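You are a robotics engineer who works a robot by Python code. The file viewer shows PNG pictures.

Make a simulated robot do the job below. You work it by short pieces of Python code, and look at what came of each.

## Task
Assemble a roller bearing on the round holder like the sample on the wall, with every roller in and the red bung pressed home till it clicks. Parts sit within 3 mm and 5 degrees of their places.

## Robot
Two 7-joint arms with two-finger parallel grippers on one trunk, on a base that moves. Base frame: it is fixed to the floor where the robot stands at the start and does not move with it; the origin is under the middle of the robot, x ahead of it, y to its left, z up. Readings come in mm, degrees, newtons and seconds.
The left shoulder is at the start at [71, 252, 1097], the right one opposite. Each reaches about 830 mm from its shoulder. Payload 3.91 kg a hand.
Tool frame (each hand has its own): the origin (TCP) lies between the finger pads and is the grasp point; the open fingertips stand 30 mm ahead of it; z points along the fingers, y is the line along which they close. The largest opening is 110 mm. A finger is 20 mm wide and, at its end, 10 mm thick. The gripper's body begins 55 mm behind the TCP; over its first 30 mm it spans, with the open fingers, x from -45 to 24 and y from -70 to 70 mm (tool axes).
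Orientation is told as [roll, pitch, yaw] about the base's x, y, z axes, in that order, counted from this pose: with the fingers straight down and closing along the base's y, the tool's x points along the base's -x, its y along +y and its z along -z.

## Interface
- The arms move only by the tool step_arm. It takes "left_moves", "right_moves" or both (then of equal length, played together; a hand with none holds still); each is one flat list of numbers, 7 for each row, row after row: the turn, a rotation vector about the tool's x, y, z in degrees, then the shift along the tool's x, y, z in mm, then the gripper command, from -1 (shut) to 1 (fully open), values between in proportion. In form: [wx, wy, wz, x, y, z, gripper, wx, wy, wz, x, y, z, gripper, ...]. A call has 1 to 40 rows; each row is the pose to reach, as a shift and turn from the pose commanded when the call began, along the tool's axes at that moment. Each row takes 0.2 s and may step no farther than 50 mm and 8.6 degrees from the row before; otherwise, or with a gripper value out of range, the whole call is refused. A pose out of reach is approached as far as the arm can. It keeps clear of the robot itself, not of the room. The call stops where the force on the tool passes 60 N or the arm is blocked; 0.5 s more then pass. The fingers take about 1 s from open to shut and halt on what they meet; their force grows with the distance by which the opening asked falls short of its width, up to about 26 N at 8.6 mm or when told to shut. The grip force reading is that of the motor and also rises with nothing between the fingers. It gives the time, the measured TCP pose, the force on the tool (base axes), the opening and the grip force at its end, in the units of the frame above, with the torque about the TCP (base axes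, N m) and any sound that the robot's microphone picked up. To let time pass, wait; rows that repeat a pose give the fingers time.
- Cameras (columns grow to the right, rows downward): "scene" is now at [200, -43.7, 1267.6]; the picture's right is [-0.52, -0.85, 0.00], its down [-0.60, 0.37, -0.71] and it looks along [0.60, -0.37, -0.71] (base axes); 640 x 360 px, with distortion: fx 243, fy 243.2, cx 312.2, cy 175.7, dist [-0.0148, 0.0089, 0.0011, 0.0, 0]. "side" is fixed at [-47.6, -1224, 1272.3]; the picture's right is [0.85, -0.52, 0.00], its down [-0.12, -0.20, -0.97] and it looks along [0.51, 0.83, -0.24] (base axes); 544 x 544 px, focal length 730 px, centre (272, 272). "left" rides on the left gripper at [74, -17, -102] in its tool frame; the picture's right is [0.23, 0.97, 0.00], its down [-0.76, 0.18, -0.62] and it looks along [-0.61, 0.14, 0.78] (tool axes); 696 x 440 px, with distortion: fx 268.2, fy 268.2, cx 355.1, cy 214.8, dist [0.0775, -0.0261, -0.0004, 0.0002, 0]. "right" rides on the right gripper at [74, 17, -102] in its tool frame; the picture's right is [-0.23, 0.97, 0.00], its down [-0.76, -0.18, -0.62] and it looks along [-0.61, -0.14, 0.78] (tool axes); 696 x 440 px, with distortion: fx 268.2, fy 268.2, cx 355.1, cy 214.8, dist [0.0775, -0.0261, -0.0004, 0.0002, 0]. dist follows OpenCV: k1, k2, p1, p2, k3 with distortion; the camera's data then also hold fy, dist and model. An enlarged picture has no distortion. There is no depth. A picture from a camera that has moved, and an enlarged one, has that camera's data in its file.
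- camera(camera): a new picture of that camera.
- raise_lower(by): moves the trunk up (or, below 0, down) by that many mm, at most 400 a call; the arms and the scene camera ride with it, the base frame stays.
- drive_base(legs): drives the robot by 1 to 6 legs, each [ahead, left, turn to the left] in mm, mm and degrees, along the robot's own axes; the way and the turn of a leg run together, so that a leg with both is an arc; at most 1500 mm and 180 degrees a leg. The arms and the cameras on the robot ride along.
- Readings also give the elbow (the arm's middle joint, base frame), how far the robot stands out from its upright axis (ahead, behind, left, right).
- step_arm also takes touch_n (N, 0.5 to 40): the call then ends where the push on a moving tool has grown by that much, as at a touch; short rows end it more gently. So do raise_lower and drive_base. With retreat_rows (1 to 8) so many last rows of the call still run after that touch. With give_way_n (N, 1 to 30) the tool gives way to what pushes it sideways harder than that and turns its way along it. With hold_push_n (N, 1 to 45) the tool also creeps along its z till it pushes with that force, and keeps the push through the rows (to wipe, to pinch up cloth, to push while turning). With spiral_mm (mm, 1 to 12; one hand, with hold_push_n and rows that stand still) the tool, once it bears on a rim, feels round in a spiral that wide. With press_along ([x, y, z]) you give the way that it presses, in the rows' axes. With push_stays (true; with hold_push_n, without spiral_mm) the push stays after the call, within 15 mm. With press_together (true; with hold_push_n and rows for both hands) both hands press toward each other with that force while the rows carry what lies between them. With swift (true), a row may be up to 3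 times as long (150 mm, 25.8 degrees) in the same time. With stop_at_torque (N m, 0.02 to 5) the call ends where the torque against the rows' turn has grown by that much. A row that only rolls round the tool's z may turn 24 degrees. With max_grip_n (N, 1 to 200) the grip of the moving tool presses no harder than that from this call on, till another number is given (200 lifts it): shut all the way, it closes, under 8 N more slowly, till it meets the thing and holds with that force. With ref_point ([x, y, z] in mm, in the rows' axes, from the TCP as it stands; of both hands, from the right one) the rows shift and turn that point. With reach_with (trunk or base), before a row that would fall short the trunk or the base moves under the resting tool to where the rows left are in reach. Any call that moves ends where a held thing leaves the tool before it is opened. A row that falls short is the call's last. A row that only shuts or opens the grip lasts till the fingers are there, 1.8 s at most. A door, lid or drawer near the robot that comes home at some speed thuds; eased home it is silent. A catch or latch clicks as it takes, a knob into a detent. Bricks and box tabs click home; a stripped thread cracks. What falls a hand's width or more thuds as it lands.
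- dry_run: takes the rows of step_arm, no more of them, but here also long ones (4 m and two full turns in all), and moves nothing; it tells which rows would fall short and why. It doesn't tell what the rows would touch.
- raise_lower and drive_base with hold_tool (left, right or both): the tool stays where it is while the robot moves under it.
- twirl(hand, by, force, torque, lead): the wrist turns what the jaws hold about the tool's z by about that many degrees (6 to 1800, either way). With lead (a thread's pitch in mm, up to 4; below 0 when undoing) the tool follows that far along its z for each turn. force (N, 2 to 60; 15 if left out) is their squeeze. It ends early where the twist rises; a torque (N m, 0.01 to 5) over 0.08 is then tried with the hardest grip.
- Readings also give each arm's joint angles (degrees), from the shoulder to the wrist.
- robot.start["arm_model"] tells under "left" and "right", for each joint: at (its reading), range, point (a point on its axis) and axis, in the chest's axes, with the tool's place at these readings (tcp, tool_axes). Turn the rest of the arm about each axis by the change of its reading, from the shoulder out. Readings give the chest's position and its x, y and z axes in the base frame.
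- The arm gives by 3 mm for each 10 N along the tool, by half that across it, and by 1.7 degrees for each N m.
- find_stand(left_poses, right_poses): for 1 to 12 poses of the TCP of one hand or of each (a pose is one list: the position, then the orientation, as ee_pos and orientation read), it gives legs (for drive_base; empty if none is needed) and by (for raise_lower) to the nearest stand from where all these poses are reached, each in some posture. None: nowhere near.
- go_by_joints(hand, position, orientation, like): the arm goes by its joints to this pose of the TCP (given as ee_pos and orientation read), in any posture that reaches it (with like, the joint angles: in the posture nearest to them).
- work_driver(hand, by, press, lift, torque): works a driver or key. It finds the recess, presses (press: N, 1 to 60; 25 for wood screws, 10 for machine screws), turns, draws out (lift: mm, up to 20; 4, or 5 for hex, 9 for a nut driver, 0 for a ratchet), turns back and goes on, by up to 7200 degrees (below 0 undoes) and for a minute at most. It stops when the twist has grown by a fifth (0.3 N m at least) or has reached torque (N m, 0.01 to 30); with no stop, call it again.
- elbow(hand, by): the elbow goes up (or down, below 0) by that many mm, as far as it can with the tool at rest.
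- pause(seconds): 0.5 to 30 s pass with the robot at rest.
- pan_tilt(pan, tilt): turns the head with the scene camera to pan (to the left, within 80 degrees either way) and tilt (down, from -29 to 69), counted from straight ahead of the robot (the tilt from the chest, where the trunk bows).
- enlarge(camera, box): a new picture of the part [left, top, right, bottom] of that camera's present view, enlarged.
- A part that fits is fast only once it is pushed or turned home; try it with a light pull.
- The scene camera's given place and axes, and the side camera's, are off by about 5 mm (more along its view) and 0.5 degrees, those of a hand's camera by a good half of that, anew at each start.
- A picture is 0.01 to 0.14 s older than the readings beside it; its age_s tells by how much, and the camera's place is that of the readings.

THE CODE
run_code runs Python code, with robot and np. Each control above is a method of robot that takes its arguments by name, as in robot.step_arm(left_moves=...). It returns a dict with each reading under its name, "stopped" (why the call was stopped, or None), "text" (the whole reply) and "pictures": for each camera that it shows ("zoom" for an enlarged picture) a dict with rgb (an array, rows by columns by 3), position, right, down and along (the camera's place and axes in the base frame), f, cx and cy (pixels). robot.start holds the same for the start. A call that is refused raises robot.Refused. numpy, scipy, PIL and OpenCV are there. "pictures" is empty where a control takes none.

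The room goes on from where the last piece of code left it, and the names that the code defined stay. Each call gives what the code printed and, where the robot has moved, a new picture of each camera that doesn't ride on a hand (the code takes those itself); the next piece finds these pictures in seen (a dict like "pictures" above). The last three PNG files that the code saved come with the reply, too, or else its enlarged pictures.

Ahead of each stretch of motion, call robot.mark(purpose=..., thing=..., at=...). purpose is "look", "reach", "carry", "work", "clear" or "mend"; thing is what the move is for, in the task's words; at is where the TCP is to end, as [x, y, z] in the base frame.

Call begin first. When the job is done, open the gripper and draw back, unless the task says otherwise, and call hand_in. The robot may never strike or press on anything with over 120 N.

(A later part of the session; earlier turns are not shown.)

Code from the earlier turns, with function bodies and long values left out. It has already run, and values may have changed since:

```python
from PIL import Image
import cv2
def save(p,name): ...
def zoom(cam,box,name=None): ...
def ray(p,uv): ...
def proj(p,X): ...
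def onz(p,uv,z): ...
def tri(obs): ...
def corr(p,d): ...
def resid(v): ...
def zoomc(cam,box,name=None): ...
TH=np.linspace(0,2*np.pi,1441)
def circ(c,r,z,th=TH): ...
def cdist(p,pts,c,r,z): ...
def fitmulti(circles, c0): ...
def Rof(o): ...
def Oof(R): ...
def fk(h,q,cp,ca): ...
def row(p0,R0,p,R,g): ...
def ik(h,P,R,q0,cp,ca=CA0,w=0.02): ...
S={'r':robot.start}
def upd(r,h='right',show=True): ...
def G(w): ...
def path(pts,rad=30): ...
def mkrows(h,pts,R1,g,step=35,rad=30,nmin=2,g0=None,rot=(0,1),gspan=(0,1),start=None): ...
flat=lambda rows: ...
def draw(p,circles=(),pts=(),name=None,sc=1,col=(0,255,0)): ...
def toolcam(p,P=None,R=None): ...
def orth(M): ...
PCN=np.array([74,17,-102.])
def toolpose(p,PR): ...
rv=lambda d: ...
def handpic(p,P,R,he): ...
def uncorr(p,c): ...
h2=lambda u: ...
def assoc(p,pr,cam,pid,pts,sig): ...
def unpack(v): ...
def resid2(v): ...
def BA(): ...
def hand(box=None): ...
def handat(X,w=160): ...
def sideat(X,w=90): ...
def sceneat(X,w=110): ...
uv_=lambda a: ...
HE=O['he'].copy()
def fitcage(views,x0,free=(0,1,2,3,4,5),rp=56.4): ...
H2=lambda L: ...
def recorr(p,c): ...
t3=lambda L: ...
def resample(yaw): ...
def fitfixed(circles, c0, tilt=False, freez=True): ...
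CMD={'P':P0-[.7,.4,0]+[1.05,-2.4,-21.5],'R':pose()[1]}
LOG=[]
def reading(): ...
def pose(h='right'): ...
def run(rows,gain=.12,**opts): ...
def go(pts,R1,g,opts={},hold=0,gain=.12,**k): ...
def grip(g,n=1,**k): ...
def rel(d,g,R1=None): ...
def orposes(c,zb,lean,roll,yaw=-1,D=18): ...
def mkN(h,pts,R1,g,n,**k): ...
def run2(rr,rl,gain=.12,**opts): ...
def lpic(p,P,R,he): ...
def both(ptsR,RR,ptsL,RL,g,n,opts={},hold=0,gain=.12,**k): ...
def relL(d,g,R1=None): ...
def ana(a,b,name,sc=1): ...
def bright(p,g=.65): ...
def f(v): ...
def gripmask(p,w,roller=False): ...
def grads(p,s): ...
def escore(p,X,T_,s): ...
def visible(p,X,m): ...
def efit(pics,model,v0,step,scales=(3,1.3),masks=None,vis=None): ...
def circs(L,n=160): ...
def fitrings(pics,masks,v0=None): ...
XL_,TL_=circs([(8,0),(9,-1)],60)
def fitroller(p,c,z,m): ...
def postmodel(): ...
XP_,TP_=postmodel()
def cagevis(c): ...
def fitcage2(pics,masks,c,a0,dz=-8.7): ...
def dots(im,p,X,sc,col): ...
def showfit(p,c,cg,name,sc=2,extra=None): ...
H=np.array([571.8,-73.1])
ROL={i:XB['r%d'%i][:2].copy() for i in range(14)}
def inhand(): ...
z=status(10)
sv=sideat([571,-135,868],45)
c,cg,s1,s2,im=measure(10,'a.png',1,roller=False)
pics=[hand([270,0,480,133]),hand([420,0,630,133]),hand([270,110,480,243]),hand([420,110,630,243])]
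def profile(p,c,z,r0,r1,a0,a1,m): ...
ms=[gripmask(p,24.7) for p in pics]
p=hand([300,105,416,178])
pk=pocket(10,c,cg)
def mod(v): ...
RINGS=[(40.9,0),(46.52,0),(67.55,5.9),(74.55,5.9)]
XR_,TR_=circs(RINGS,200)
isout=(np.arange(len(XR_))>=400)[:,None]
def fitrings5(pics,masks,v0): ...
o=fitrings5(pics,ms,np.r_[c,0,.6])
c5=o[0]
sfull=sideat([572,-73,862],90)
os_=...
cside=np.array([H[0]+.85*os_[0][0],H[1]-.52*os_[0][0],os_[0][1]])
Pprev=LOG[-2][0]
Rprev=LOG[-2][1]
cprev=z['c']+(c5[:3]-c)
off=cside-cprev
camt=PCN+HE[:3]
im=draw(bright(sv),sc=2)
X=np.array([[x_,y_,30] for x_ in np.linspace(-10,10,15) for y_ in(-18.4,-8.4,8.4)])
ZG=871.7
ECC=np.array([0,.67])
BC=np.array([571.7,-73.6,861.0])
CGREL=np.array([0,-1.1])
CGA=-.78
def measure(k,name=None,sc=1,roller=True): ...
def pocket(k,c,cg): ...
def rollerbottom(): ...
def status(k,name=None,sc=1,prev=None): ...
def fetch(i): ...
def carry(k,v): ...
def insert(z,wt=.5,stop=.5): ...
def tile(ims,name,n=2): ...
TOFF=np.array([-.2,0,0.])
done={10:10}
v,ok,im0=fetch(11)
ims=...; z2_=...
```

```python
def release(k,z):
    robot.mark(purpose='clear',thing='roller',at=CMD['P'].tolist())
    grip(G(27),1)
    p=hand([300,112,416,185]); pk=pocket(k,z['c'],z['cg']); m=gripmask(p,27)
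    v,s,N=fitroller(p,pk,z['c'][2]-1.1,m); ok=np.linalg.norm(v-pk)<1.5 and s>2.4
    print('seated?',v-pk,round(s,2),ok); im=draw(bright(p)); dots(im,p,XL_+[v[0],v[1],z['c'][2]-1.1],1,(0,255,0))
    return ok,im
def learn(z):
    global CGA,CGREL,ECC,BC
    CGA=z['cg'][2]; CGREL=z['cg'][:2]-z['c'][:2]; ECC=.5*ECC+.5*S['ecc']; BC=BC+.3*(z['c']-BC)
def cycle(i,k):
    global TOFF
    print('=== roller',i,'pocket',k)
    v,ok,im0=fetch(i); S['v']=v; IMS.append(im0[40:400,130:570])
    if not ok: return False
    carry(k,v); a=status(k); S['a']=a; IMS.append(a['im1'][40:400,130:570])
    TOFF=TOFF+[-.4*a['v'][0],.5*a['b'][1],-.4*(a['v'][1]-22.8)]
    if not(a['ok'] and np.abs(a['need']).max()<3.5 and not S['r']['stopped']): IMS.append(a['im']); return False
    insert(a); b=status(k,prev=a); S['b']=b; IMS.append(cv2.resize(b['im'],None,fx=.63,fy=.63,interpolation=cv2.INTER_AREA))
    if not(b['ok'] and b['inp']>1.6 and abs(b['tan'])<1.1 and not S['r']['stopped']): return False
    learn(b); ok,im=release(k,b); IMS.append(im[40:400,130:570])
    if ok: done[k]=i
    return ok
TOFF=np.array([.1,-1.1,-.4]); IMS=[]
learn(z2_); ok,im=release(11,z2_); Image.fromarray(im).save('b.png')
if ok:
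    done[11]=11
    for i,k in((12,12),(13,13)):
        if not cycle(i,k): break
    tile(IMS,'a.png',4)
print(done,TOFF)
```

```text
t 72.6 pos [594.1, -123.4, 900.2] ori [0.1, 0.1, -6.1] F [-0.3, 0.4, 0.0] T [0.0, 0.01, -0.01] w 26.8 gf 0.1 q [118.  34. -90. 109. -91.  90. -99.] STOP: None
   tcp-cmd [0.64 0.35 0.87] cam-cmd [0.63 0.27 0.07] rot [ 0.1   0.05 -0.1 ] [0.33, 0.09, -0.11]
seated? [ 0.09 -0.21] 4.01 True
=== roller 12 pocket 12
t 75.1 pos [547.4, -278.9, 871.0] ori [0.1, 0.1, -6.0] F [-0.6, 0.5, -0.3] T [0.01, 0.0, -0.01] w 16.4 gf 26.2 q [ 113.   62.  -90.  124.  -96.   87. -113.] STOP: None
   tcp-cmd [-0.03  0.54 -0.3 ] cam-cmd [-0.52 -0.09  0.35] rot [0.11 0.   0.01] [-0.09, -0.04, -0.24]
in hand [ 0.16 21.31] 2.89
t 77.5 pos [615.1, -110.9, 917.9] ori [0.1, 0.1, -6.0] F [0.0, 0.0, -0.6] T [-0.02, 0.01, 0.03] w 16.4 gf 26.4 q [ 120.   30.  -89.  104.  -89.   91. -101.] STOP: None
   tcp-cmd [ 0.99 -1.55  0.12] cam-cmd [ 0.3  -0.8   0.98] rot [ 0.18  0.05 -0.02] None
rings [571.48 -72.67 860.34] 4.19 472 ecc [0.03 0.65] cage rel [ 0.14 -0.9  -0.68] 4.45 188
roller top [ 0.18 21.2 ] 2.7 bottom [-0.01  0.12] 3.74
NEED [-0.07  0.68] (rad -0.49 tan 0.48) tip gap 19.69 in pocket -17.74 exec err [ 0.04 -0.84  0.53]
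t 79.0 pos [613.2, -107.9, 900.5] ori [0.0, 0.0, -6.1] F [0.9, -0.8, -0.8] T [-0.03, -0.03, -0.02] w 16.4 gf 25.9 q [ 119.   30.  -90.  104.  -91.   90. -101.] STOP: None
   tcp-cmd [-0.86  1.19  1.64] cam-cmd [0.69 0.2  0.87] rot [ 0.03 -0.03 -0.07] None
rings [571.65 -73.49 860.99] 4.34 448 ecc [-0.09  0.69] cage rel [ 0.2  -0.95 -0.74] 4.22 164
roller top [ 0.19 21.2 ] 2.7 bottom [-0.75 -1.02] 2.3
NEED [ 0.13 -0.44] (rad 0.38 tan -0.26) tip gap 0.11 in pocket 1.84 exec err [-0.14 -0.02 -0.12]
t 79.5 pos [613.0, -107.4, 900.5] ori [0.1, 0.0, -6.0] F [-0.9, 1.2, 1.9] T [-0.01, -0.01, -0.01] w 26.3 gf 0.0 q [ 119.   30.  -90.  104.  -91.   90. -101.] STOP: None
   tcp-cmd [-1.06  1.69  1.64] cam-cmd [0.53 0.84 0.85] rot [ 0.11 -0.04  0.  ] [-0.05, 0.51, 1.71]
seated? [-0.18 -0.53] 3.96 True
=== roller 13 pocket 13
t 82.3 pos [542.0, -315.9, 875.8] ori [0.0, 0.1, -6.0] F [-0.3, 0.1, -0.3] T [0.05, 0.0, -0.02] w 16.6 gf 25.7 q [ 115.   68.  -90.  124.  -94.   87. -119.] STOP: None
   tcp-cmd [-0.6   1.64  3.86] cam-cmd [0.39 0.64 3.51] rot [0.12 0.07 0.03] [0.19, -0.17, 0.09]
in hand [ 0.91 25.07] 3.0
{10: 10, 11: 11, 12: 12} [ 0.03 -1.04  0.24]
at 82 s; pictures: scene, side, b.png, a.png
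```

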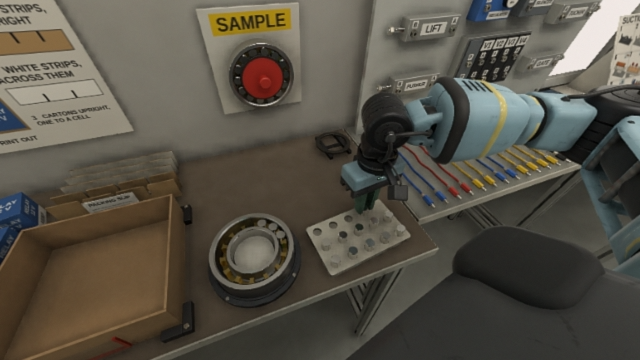

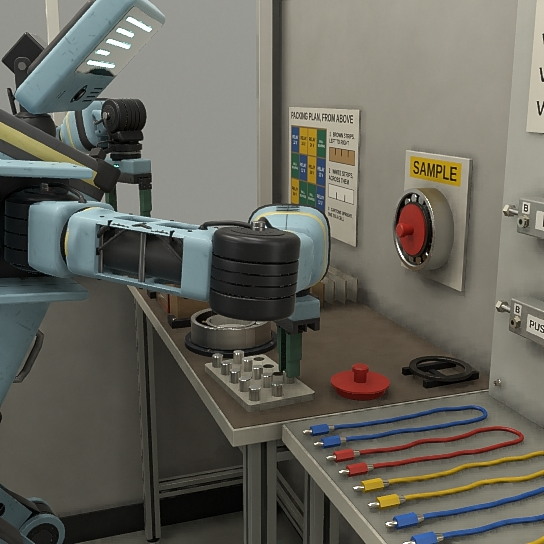

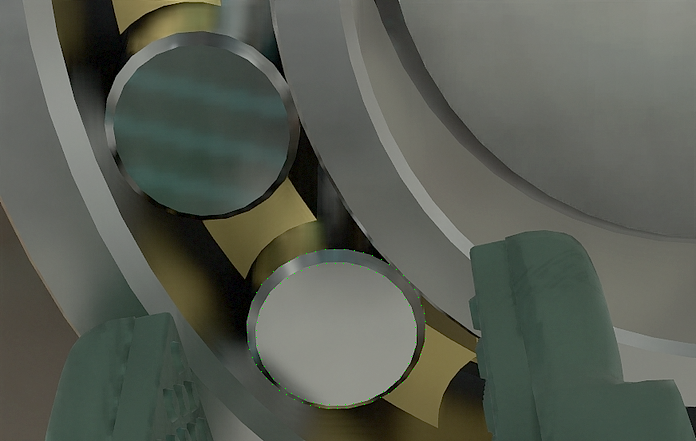

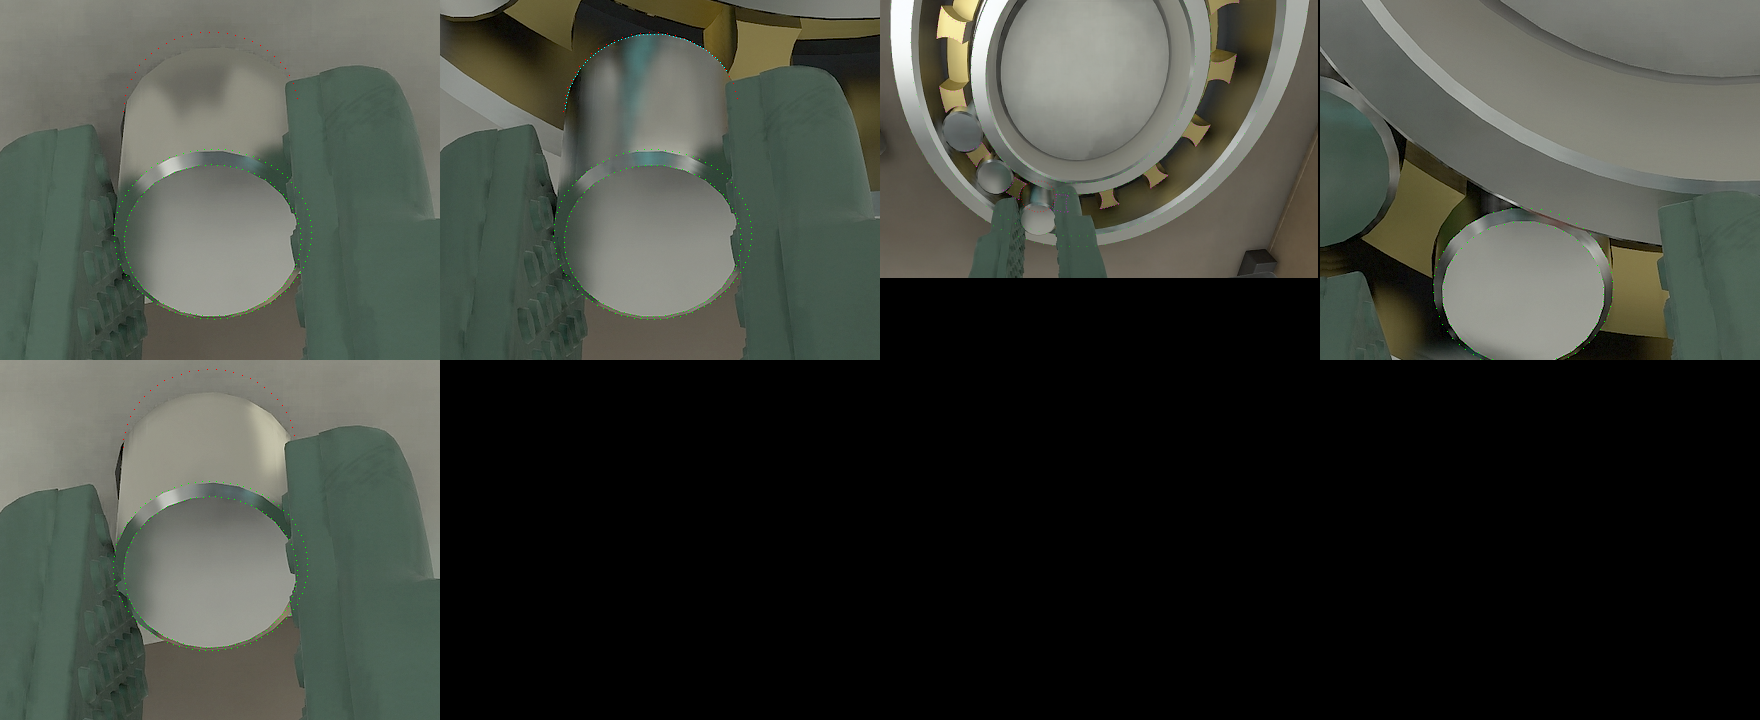

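```python
def between():
    p=hand([300,130,416,203]); P,R=pose(); t=toolcam(p,P,R); t['P']=np.zeros(3); t['R']=np.eye(3)
    X,T_=circs([(8,0),(9,1)],90); m=gripmask(t,S['r']['right_gripper_width'])
    e=R.T@(P-(2*reading()[0]-np.array(S['r']['right_ee_pos'])))+[0,0,22.6]
    best=max((efit([t],lambda v:(X+v,T_),e+d,[.6,.6,.8],masks=[m],scales=(5,2.5,1.3)) for d in([0,0,0],[1,1,0],[-1,-1,0],[1,-1,0],[-1,1,0])),key=lambda r:r[1])
    print('between fingers',best[0],round(best[1],2),'by reading',e); return best[0]
def closeon(v):
    d=np.array([v[0],v[1]+.1,v[2]-22.7]); d[np.abs(d)<[1.5,.7,.9]]=0
    rows=[[0,0,0,*d,G(24)]]*2 if d.any() else []
    run(rows+[[0,0,0,*d,-1]],gain=0)
    v,s,im,t=inhand(); w=S['r']['right_gripper_width']; print('in hand',v,round(s,2))
    return v,(15.5<w<18.5 and abs(v[0])<3.5 and 20.5<v[1]<24.6 and not S['r']['stopped']),im
def fetch(i):
    P,R=pose(); g=np.r_[ROL[i]+TOFF[:2],ZG+TOFF[2]]
    robot.mark(purpose='reach',thing='roller',at=g.tolist())
    go([[P[0],P[1],916],[g[0],g[1],912],g],None,G(27),step=42,rad=[9,20],gain=0)
    v=between()
    if np.abs(v-[0,0,22.7]).max()>4.5: return v,False,draw(hand([300,130,416,203]))
    return closeon(v)
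def place(i,k,v):
    carry(k,v); a=status(k); S['a']=a; IMS.append(a['im1'][40:400,130:570])
    if not(a['ok'] and np.abs(a['need']).max()<3.5 and not S['r']['stopped']): IMS.append(a['im']); return False
    insert(a,wt=.4,stop=.6); b=status(k,prev=a); S['b']=b; IMS.append(cv2.resize(b['im'],None,fx=.63,fy=.63,interpolation=cv2.INTER_AREA))
    if not(b['ok'] and b['inp']>1.3 and abs(b['tan'])<1.1 and not S['r']['stopped']): return False
    learn(b); ok,im=release(k,b); IMS.append(im[80:440,130:570])
    if ok: done[k]=i
    return ok
def cycle(i,k):
    print('=== roller',i,'pocket',k)
    v,ok,im0=fetch(i); S['v']=v
    if not ok: IMS.append(im0); return False
    return place(i,k,v)
TOFF=np.array([0,-1.0,0.]); IMS=[]
robot.mark(purpose='reach',thing='roller',at=(CMD['P']+[0,0,-2.5]).tolist())
run([[0,0,0,0,0,0,G(24)],[0,0,0,0,0,2.0,G(24)]],gain=0)
v,ok,im0=closeon(between())
if ok and place(13,13,v): cycle(5,0)
if IMS: tile(IMS,'a.png',3)
print(done)
```

```text
t 83.5 pos [544.0, -317.4, 870.8] ori [0.1, 0.2, -6.0] F [0.3, -0.2, 0.6] T [0.02, 0.0, -0.01] w 23.3 gf 0.0 q [ 116.   68.  -93.  123.  -94.   86. -119.] STOP: None
   tcp-cmd [1.4  0.14 0.86] cam-cmd [0.74 0.84 1.58] rot [0.12 0.1  0.03] None
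between fingers [ 1.08  0.2  23.3 ] 3.64 by reading [ 0.65 -0.91 24.18]
t 84.1 pos [543.9, -317.4, 871.1] ori [0.1, 0.1, -6.0] F [-0.7, -0.6, 0.5] T [-0.01, -0.03, 0.02] w 16.6 gf 26.2 q [ 116.   68.  -93.  123.  -94.   86. -119.] STOP: None
   tcp-cmd [1.3  0.14 1.16] cam-cmd [0.75 0.82 1.86] rot [0.11 0.04 0.03] [-0.18, 0.02, 0.38]
in hand [ 1.31 22.47] 2.91
t 87.0 pos [628.6, -84.4, 920.0] ori [0.1, 0.1, -6.0] F [0.2, 0.3, -0.2] T [0.01, 0.01, -0.01] w 16.6 gf 26.2 q [ 121.   25.  -89.   98.  -89.   91. -101.] STOP: None
   tcp-cmd [1.95 2.96 1.02] cam-cmd [1.85 4.11 1.86] rot [0.09 0.02 0.02] None
rings [571.02 -72.61 867.66] 2.62 442 ecc [-0.7   2.29] cage rel [-0.37 -1.54 -0.82] 2.58 186
roller top [ 1.2  22.56] 3.05 bottom [ 1.06 -0.01] 4.36
NEED [-0.94  0.01] (rad -0.92 tan -0.21) tip gap 13.57 in pocket -10.26 exec err [ 0.54 -0.89 -6.75]
{10: 10, 11: 11, 12: 12}
at 87 s; pictures: scene, side
```

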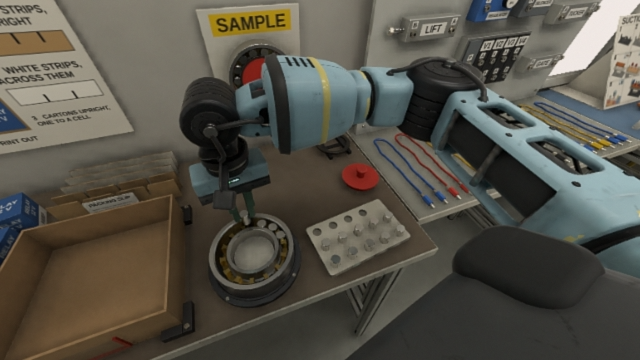

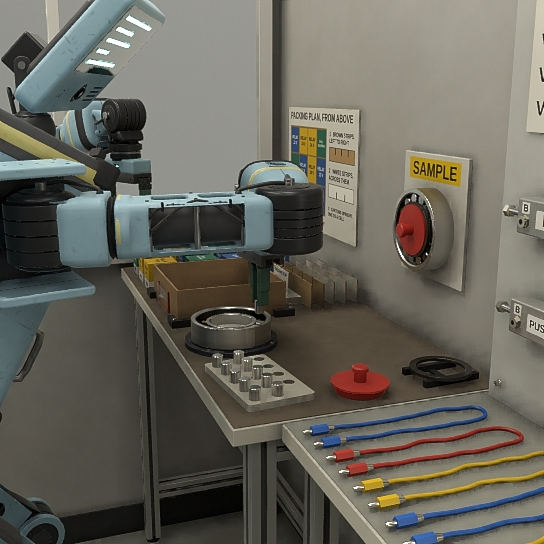

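```python
def measure(k,name=None,sc=1,roller=True):
    P,R=pose(); w=S['r']['right_gripper_width']; ee=2*reading()[0]-np.array(S['r']['right_ee_pos'])-P
    U=proj(hand(),circ(BC,76,867,TH[::20])); U=U[((circ(BC,76,867,TH[::20])-hand()['position'])@hand()['along'])>60]
    x0,x1=np.clip([U[:,0].min(),U[:,0].max()],90,620); y0,y1=np.clip([U[:,1].min(),U[:,1].max()],0,275)
    p=hand([x0,y0,x1,y1]); m=[gripmask(p,w,roller)]
    XE=XR_+(isout-.5)*np.r_[ECC,0]; e0=ee-[.5,.3,.9]
    c,s1,N1=max((efit([p],lambda v:(XE+v,TR_),BC-d,[1,1,1],masks=m,scales=(4,2,1.2)) for d in (0*e0,e0,e0*.5,e0+[1,1,0],e0-[1,1,0],e0+[1,-1,0],e0-[1,-1,0])),key=lambda r:r[1])
    cg,s2,N2=efit([p],lambda v:(XP_@rv([0,0,v[2]]).T+[v[0],v[1],c[2]-8.7],TP_@rv([0,0,v[2]]).T),np.r_[c[:2]+CGREL,CGA],[.7,.7,.7],masks=m,vis=cagevis(c),scales=(3,1.8,1.2))
    e5=fitrings5([p],m,np.r_[c,ECC])[0]
    print('rings',c,round(s1,2),N1,'ecc',e5[3:],'cage rel',cg-[c[0],c[1],0],round(s2,2),N2)
    im=showfit(p,c,cg,name,sc,extra=circ(pocket(k,c,cg),9,c[2]-8.7,TH[::40])); S['mp']=p; S['ecc']=e5[3:]
    return c,cg,s1,s2,im
a=status(13,'b.png')
print(robot.camera(camera='right')['pictures']['right']['position']-S['full']['position'])
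print([l for l in S['r']['text'].split('\n') if 'chest' in l or 'trunk' in l])
```

```text
rings [570.94 -76.63 859.97] 4.04 456 ecc [0.   0.62] cage rel [ 0.16 -0.88 -0.79] 4.3 215
roller top [ 1.2  22.55] 3.06 bottom [ 1.06 -0.  ] 4.38
NEED [-0.78 -3.24] (rad 0.01 tan -3.34) tip gap 21.26 in pocket -17.96 exec err [0.61 3.12 0.94]
[0. 0. 0.]
['trunk travel left (down, up): [-363.0, 151.0]', 'chest position: [178.3, -0.4, 1109.6]', 'chest axes: [[0.8674, -0.0017, -0.4976], [0.0019, 1.0, 0.0], [0.4976, -0.0009, 0.8674]]']
at 87 s; pictures: b.png
```

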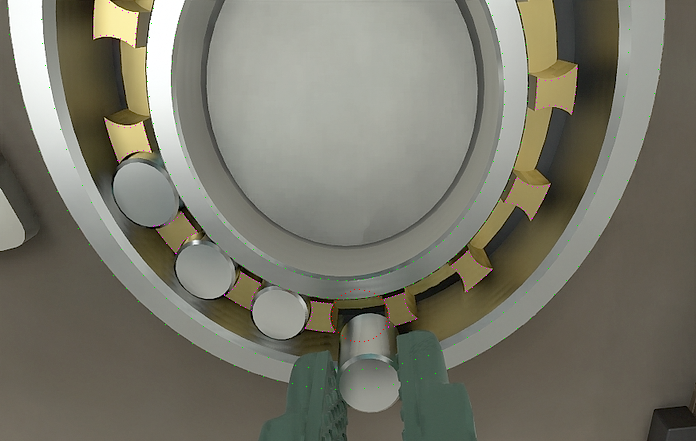

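```python
def finish(i,k,a):
    ee=BC-a['c']; big=np.linalg.norm(ee[:2])>1.7
    insert(a,wt=.45,stop=.6 if not big else (a['gap']+a['inp']+1.8)); b=status(k,prev=a)
    if big and b['ok'] and not S['r']['stopped'] and np.abs(b['need']).max()<3:
        n_=b['need']*1.1; run([rel(np.r_[n_*.7,-.2],-1),rel(np.r_[n_,-.8],-1),rel(np.r_[n_,-(b['gap']-.5)*.6],-1),rel(np.r_[n_,-(b['gap']-.5)],-1)],gain=0,touch_n=5); b=status(k,prev=a)
    S['b']=b; IMS.append(cv2.resize(b['im'],None,fx=.63,fy=.63,interpolation=cv2.INTER_AREA))
    if not(b['ok'] and b['inp']>1.3 and abs(b['tan'])<1.1 and not S['r']['stopped']): return False
    learn(b); ok,im=release(k,b); IMS.append(im[80:440,130:570])
    if ok: done[k]=i
    return ok
def place(i,k,v):
    carry(k,v); a=status(k); S['a']=a; IMS.append(a['im1'][40:400,130:570])
    if not(a['ok'] and np.abs(a['need']).max()<4.5 and not S['r']['stopped']): IMS.append(a['im']); return False
    return finish(i,k,a)
IMS=[]
ok=finish(13,13,a); tile(IMS,'a.png',3); print(done)
```

```text
t 88.2 pos [627.9, -87.5, 903.9] ori [0.1, 0.1, -6.0] F [0.2, -0.6, -0.2] T [0.02, 0.0, 0.02] w 16.6 gf 26.5 q [ 119.   26.  -90.   99.  -90.   90. -101.] STOP: None
   tcp-cmd [1.69 1.38 0.56] cam-cmd [0.97 1.66 1.79] rot [ 0.2   0.07 -0.02] None
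rings [571.21 -74.53 859.69] 3.9 437 ecc [-0.02  0.65] cage rel [ 0.13 -0.93 -0.9 ] 4.21 194
roller top [ 1.24 22.53] 2.84 bottom [-0.56  0.6 ] 2.56
NEED [-0.11  0.22] (rad -0.16 tan 0.19) tip gap 5.90 in pocket -2.62 exec err [0.35 1.02 1.22]
t 89.2 pos [626.2, -86.6, 898.5] ori [0.1, 0.1, -6.0] F [0.9, -0.1, 2.8] T [-0.03, -0.04, 0.0] w 16.6 gf 26.0 q [ 119.   26.  -90.   99.  -91.   89. -101.] STOP: None
   tcp-cmd [0.11 2.04 0.56] cam-cmd [0.43 0.85 1.82] rot [ 0.13 -0.01 -0.06] None
rings [571.23 -74.35 859.77] 3.88 431 ecc [0.04 0.62] cage rel [ 0.22 -0.97 -0.86] 4.17 187
roller top [ 1.21 22.57] 2.89 bottom [-3.49  0.89] 2.64
NEED [0.05 0.18] (rad 0.00 tan 0.19) tip gap 0.42 in pocket 2.89 exec err [0.33 0.84 1.14]
t 89.8 pos [626.2, -86.4, 898.5] ori [0.0, 0.0, -6.0] F [-0.1, -0.3, 5.5] T [-0.06, -0.03, -0.02] w 26.8 gf 0.2 q [ 119.   26.  -90.   99.  -91.   89. -101.] STOP: None
   tcp-cmd [0.11 2.24 0.56] cam-cmd [0.3  0.99 1.78] rot [ 0.04 -0.11 -0.06] [-0.22, 0.59, 3.85]
seated? [0.47 0.03] 3.81 True
{10: 10, 11: 11, 12: 12, 13: 13}
at 90 s; pictures: scene, side, a.png
```

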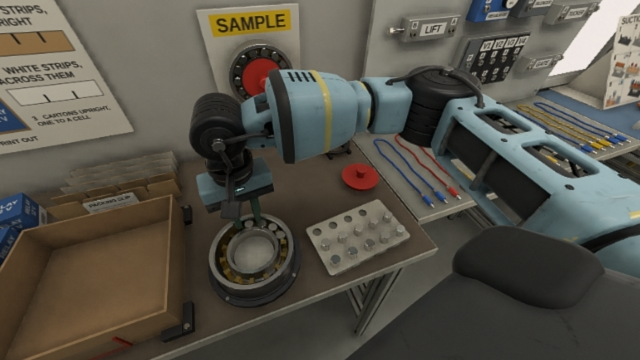

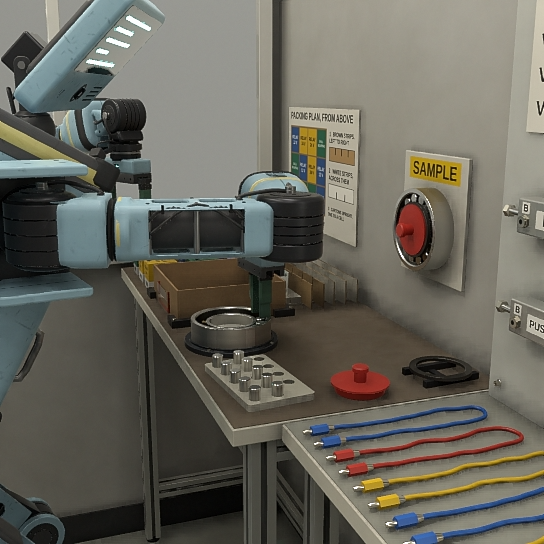

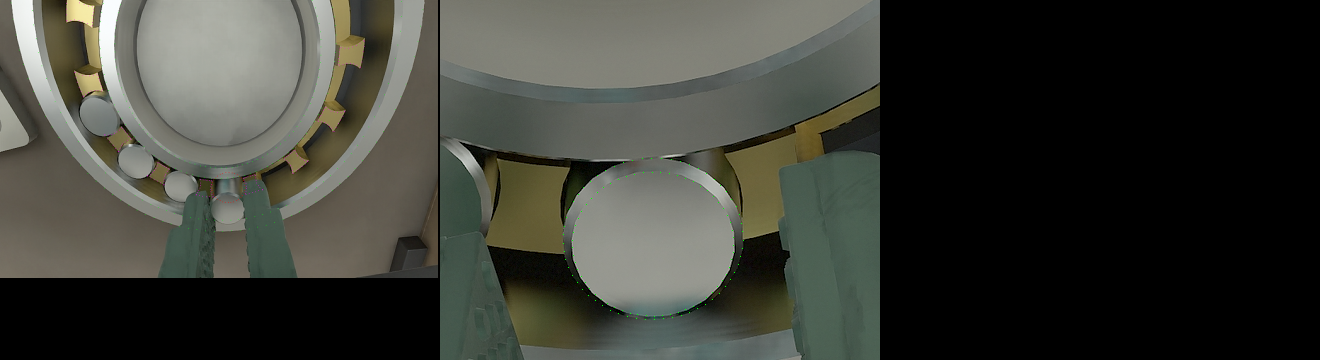

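```python
def finish(i,k,a):
    ee=BC-a['c']; big=np.linalg.norm(ee[:2])>2.2
    insert(a,wt=.4,stop=1.0 if not big else (a['gap']+a['inp']+1.5)); b=status(k,prev=a)
    if big and b['ok'] and not S['r']['stopped'] and np.abs(b['need']).max()<3:
        n_=b['need']*1.1; dz=b['gap']-1.0; run([rel(np.r_[n_*.7,-.2],-1),rel(np.r_[n_,-.8],-1),rel(np.r_[n_,-dz*.6],-1),rel(np.r_[n_,-dz],-1)],gain=0,touch_n=5); b=status(k,prev=a)
    S['b']=b; IMS.append(cv2.resize(b['im'],None,fx=.63,fy=.63,interpolation=cv2.INTER_AREA))
    if not(b['ok'] and b['inp']>1.0 and abs(b['tan'])<1.1 and not S['r']['stopped']): return False
    learn(b); ok,im=release(k,b); IMS.append(im[80:440,130:570])
    if ok: done[k]=i
    return ok
IMS=[]
for i,k in((5,0),(6,1),(7,2)):
    if not cycle(i,k): break
tile(IMS,'a.png',3); print(done)
```

```text
=== roller 5 pocket 0
t 91.9 pos [516.3, -199.2, 873.6] ori [0.1, 0.0, -6.0] F [0.2, 0.1, -0.6] T [0.0, -0.01, -0.03] w 26.8 gf 0.1 q [116.  52. -92. 130. -96.  87. -96.] STOP: None
   tcp-cmd [-0.72  1.46  1.9 ] cam-cmd [-0.11  0.23  2.41] rot [ 0.12 -0.05  0.  ] None
between fingers [-0.65  0.69 25.13] 3.44 by reading [-0.13 -0.21 25.01]
t 92.9 pos [515.5, -199.7, 870.4] ori [0.1, 0.1, -6.0] F [-0.1, -1.3, -0.6] T [0.02, -0.01, -0.06] w 16.8 gf 25.8 q [115.  51. -92. 130. -96.  87. -96.] STOP: None
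   tcp-cmd [-1.6   0.17  1.13] cam-cmd [-0.86  1.31  0.24] rot [0.1  0.04 0.  ] [-0.12, -0.12, -0.17]
in hand [-0.51 20.75] 2.69
t 95.3 pos [624.8, -62.3, 919.5] ori [0.1, 0.1, -6.0] F [-0.7, 0.0, 0.3] T [-0.05, 0.01, -0.01] w 16.8 gf 26.3 q [ 121.   22.  -89.   97.  -89.   91. -100.] STOP: None
   tcp-cmd [-0.66  0.29  2.59] cam-cmd [-0.38 -0.08  2.5 ] rot [ 0.17  0.02 -0.02] None
rings [572.73 -73.1  858.47] 4.23 489 ecc [-0.05  0.65] cage rel [ 0.2  -0.91 -0.97] 4.05 229
roller top [-0.55 20.78] 3.1 bottom [-0.67 -0.05] 4.3
NEED [1.21 0.49] (rad 1.28 tan 0.23) tip gap 20.70 in pocket -19.17 exec err [-1.28 -0.65  2.1 ]
t 96.6 pos [624.2, -61.3, 898.7] ori [0.1, 0.0, -6.0] F [1.7, -0.6, 0.3] T [0.01, -0.04, -0.01] w 16.8 gf 25.1 q [ 119.   22.  -90.   97.  -91.   89. -100.] STOP: None
   tcp-cmd [-1.71  1.19  0.22] cam-cmd [-0.31  0.02  2.61] rot [ 0.14 -0.11 -0.05] None
rings [572.31 -73.65 859.6 ] 4.22 470 ecc [-0.06  0.63] cage rel [ 0.19 -0.9  -0.91] 3.94 189
roller top [-0.51 20.76] 2.81 bottom [-0.73 -0.02] 2.43
NEED [ 0.33 -0.08] (rad 0.31 tan -0.14) tip gap 1.13 in pocket 0.38 exec err [-0.85 -0.11  0.97]
{10: 10, 11: 11, 12: 12, 13: 13}
at 97 s; pictures: scene, side, a.png
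```

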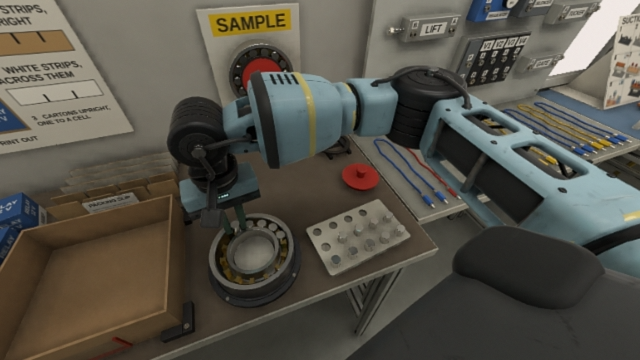

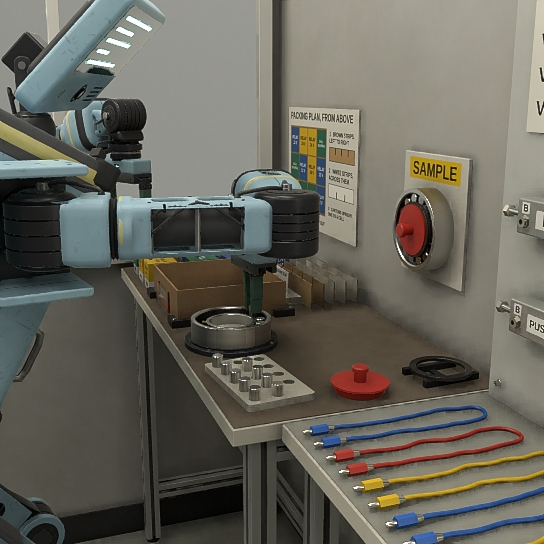

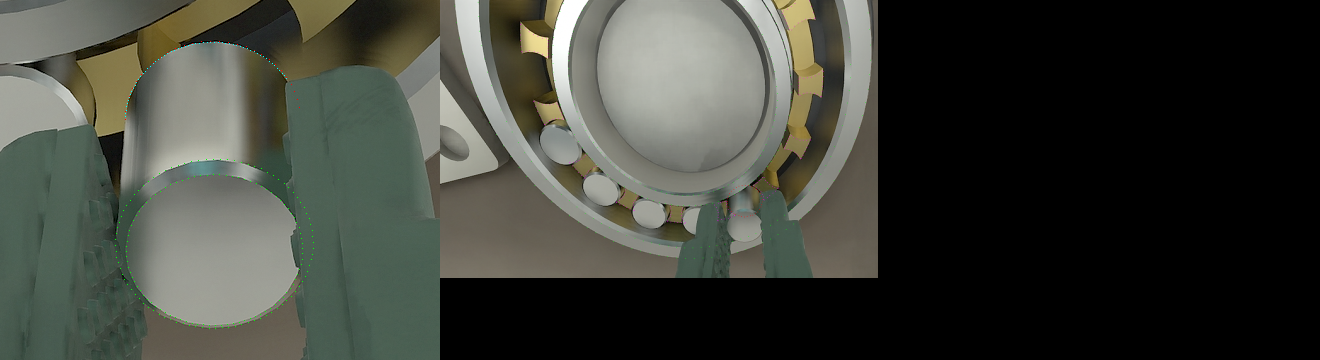

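```python
def closeon(v):
    d=np.array([v[0],v[1]+.1,v[2]-23.0]); d[np.abs(d)<[1.5,.8,1.0]]=0; d*=.55
    rows=[[0,0,0,*d,G(24)]] if d.any() else []
    run(rows+[[0,0,0,*d,-1]],gain=0)
    v,s,im,t=inhand(); w=S['r']['right_gripper_width']; print('in hand',v,round(s,2))
    return v,(15.5<w<18.5 and abs(v[0])<3.5 and 20.5<v[1]<24.6 and not S['r']['stopped']),im
def soft(pts,g,step,rad):
    p0,R0=pose(); P,s=path([p0]+list(pts),rad); n=int(np.ceil(1.78*s[-1]/step)); rows=[]
    for i in range(1,n+1):
        t=i/n; u=6*t*t-8*t**3+3*t**4
        rows.append([0,0,0]+list(R0.T@(np.array([np.interp(u*s[-1],s,P[:,k]) for k in range(3)])-p0))+[g])
    return run(rows,gain=0)
def fetch(i):
    P,R=pose(); g=np.r_[ROL[i]+TOFF[:2],ZG+TOFF[2]]
    robot.mark(purpose='reach',thing='roller',at=g.tolist())
    soft([[P[0],P[1],920],[g[0],g[1],912],g],G(27),42,[10,20])
    v=between()
    if np.abs(v-[0,0,22.7]).max()>4.5: return v,False,draw(hand([300,130,416,203]))
    return closeon(v)
def carry(k,v):
    P,R=pose(); tp=np.r_[pocket(k,BC,np.r_[BC[:2]+CGREL,CGA]),0]-R@[v[0]-.8,-.2,48.9]; tp[2]=BC[2]+5.9+v[1]+27.2+2.5
    robot.mark(purpose='carry',thing='roller',at=[tp[0],tp[1],BC[2]+38.3])
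    go([[P[0],P[1],928],[tp[0],tp[1],928],tp],None,-1,step=36,rad=[26,12],gain=0)
def release(k,z):
    robot.mark(purpose='clear',thing='roller',at=CMD['P'].tolist())
    dz=float(np.clip(min(1.6-z['inp'],z['gap']-.4),0,3))
    run(([[0,0,0,0,0,dz,-1]] if dz>.2 else [])+[[0,0,0,0,0,dz if dz>.2 else 0,G(27)]],gain=0)
    p=hand([300,112,416,185]); pk=pocket(k,z['c'],z['cg']); m=gripmask(p,27)
    v,s,N=fitroller(p,pk,z['c'][2]-1.1,m); ok=np.linalg.norm(v-pk)<1.5 and s>2.4
    print('seated?',v-pk,round(s,2),ok); im=draw(bright(p)); dots(im,p,XL_+[v[0],v[1],z['c'][2]-1.1],1,(0,255,0))
    return ok,im
def finish(i,k,a):
    ee=BC-a['c']; big=np.linalg.norm(ee[:2])>2.2
    insert(a,wt=.45,stop=1.0 if not big else (a['gap']+a['inp']+1.5)); b=status(k,prev=a)
    if big and b['ok'] and not S['r']['stopped'] and np.abs(b['need']).max()<3:
        n_=b['need']*1.1; dz=b['gap']-1.0; run([rel(np.r_[n_*.7,-.2],-1),rel(np.r_[n_,-.8],-1),rel(np.r_[n_,-dz*.6],-1),rel(np.r_[n_,-dz],-1)],gain=0,touch_n=5); b=status(k,prev=a)
    S['b']=b; IMS.append(cv2.resize(b['im'],None,fx=.63,fy=.63,interpolation=cv2.INTER_AREA))
    if not(b['ok'] and ((b['inp']>1.3 and abs(b['tan'])<1.1) or (b['inp']>-1 and abs(b['tan'])<.6)) and not S['r']['stopped']): return False
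    learn(b); ok,im=release(k,b); IMS.append(im[80:440,130:570])
    if ok: done[k]=i
    return ok
TOFF=np.array([.3,-.8,-.5]); IMS=[]
b=S['b']; learn(b); ok,im=release(0,b); Image.fromarray(im).save('b.png')
if ok:
    done[0]=5
    for i,k in((6,1),(7,2)):
        if not cycle(i,k): break
    tile(IMS,'a.png',3)
print(done)
```

```text
t 97.2 pos [623.9, -61.5, 898.2] ori [0.1, 0.0, -6.0] F [0.3, -0.4, 2.7] T [0.01, 0.0, 0.01] w 26.5 gf 0.0 q [ 119.   22.  -90.   97.  -91.   89. -100.] STOP: None
   tcp-cmd [-2.01  0.99  0.45] cam-cmd [-0.7  -0.15  2.84] rot [ 0.15 -0.12 -0.05] None
seated? [0.2  0.03] 4.04 True
=== roller 6 pocket 1
t 99.9 pos [512.0, -237.2, 872.2] ori [0.1, 0.0, -6.0] F [0.4, -0.3, -0.2] T [-0.03, 0.0, -0.02] w 26.6 gf 0.0 q [ 114.   58.  -92.  131.  -96.   87. -101.] STOP: None
   tcp-cmd [-1.22  0.04  1.  ] cam-cmd [-0.37  0.72  2.96] rot [ 0.07 -0.07 -0.  ] None
between fingers [-0.25 -0.27 23.74] 3.29 by reading [-0.44 -0.68 25.56]
t 100.5 pos [511.9, -237.2, 872.1] ori [0.1, 0.0, -6.0] F [-0.4, 0.2, 0.2] T [0.03, -0.06, 0.02] w 16.7 gf 26.0 q [ 114.   58.  -92.  131.  -96.   87. -101.] STOP: None
   tcp-cmd [-1.32  0.04  0.9 ] cam-cmd [-0.36  0.73  2.87] rot [ 0.07 -0.08 -0.  ] [0.2, 0.0, 0.4]
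in hand [ 0.04 22.83] 2.76
t 103.2 pos [616.4, -38.2, 917.9] ori [0.0, 0.1, -6.0] F [-0.1, 0.3, -0.5] T [0.02, -0.01, -0.02] w 16.7 gf 25.4 q [120.  19. -90.  96. -89.  91. -97.] STOP: None
   tcp-cmd [ 0.38  1.53 -0.81] cam-cmd [0.34 0.01 0.33] rot [0.05 0.03 0.03] None
rings [572.06 -73.5  861.41] 4.61 566 ecc [-0.03  0.64] cage rel [ 0.15 -0.88 -0.88] 3.96 210
roller top [ 0.01 22.86] 3.07 bottom [-0.12 -0.06] 3.5
NEED [0.24 0.28] (rad 0.36 tan 0.07) tip gap 19.55 in pocket -15.94 exec err [-0.34 -0.22 -1.13]
t 104.7 pos [616.8, -38.5, 899.2] ori [0.0, 0.0, -6.0] F [0.3, 0.2, 0.2] T [0.01, -0.02, -0.04] w 16.7 gf 26.3 q [119.  19. -91.  96. -91.  89. -97.] STOP: None
   tcp-cmd [ 0.72  1.07 -0.34] cam-cmd [1.31 1.78 1.17] rot [ 0.02 -0.09  0.02] None
rings [571.76 -73.83 861.45] 4.42 547 ecc [-0.05  0.65] cage rel [ 0.1  -0.79 -0.75] 3.75 186
roller top [ 0.02 22.85] 3.14 bottom [-1.76  0.84] 2.21
NEED [-0.25 -0.02] (rad -0.20 tan 0.14) tip gap 0.34 in pocket 3.26 exec err [-0.05  0.1  -1.17]
t 105.3 pos [616.8, -38.4, 899.2] ori [0.0, 0.0, -6.0] F [0.5, 0.2, -0.4] T [-0.03, -0.01, -0.04] w 26.7 gf 0.0 q [119.  19. -91.  96. -91.  89. -97.] STOP: None
   tcp-cmd [ 0.72  1.17 -0.34] cam-cmd [1.32 1.79 1.07] rot [ 0.02 -0.09  0.02] [-0.1, -0.04, -0.36]
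seated? [ 0.36 -0.4 ] 4.42 True
=== roller 7 pocket 2
t 108.4 pos [510.2, -273.8, 872.3] ori [0.0, 0.0, -6.0] F [0.8, -0.6, -0.8] T [0.02, 0.0, 0.0] w 26.7 gf 0.0 q [ 116.   65.  -94.  132.  -96.   86. -108.] STOP: None
   tcp-cmd [0.35 2.4  1.1 ] cam-cmd [-0.12  2.98  1.77] rot [ 0.01 -0.06  0.  ] None
between fingers [ 0.48 -1.34 24.25] 3.24 by reading [-0.44 -2.95 24.37]
t 109.1 pos [510.3, -274.7, 872.0] ori [0.1, -0.1, -6.1] F [0.6, 0.0, 2.4] T [0.0, -0.02, 0.0] w 16.9 gf 26.4 q [ 116.   66.  -94.  132.  -96.   86. -108.] STOP: None
   tcp-cmd [0.52 2.18 1.49] cam-cmd [0.23 1.96 1.49] rot [ 0.12 -0.12 -0.06] None
in hand [ 0.98 22.95] 2.59
t 112.3 pos [596.8, -21.5, 919.1] ori [0.1, 0.0, -6.1] F [-0.5, -0.5, 0.1] T [-0.03, -0.01, 0.04] w 16.9 gf 26.0 q [121.  17. -90.  98. -89.  90. -93.] STOP: None
   tcp-cmd [-0.59  1.93 -0.08] cam-cmd [-1.06  1.59 -0.74] rot [ 0.12 -0.07 -0.02] None
rings [572.23 -74.13 861.34] 4.5 599 ecc [-0.09  0.62] cage rel [ 0.14 -0.83 -0.95] 4.3 249
roller top [ 0.91 23.05] 2.98 bottom [ 0.77 -0.06] 3.32
NEED [ 0.61 -0.48] (rad -0.16 tan -0.77) tip gap 20.09 in pocket -16.29 exec err [-0.5   0.37 -0.71]
t 113.8 pos [596.8, -22.4, 898.9] ori [0.0, -0.1, -6.1] F [0.7, -0.8, -0.1] T [-0.01, -0.03, -0.01] w 16.9 gf 25.7 q [120.  17. -91.  98. -90.  89. -93.] STOP: None
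   tcp-cmd [-0.93  1.31 -0.8 ] cam-cmd [0.48 2.11 1.22] rot [ 0.   -0.17 -0.05] None
rings [572.06 -74.13 860.79] 4.32 592 ecc [-0.11  0.6 ] cage rel [ 0.14 -0.82 -0.85] 4.29 236
roller top [ 0.92 22.98] 3.39 bottom [ 0.72 -0.09] 3.21
NEED [ 0.02 -0.16] (rad -0.14 tan -0.09) tip gap 1.16 in pocket 2.57 exec err [-0.33  0.38 -0.16]
t 114.3 pos [596.5, -20.6, 898.7] ori [0.0, -0.1, -6.1] F [-0.5, 0.4, -0.4] T [-0.01, 0.01, 0.0] w 26.6 gf 0.1 q [120.  17. -91.  99. -90.  89. -92.] STOP: None
   tcp-cmd [-1.23  3.11 -1.  ] cam-cmd [-1.35  1.84  1.56] rot [ 0.01 -0.21 -0.04] [0.63, -0.56, 0.17]
seated? [ 1.08 -1.29] 4.48 False
{10: 10, 11: 11, 12: 12, 13: 13, 0: 5, 1: 6}
at 114 s; pictures: scene, side, b.png, a.png
```

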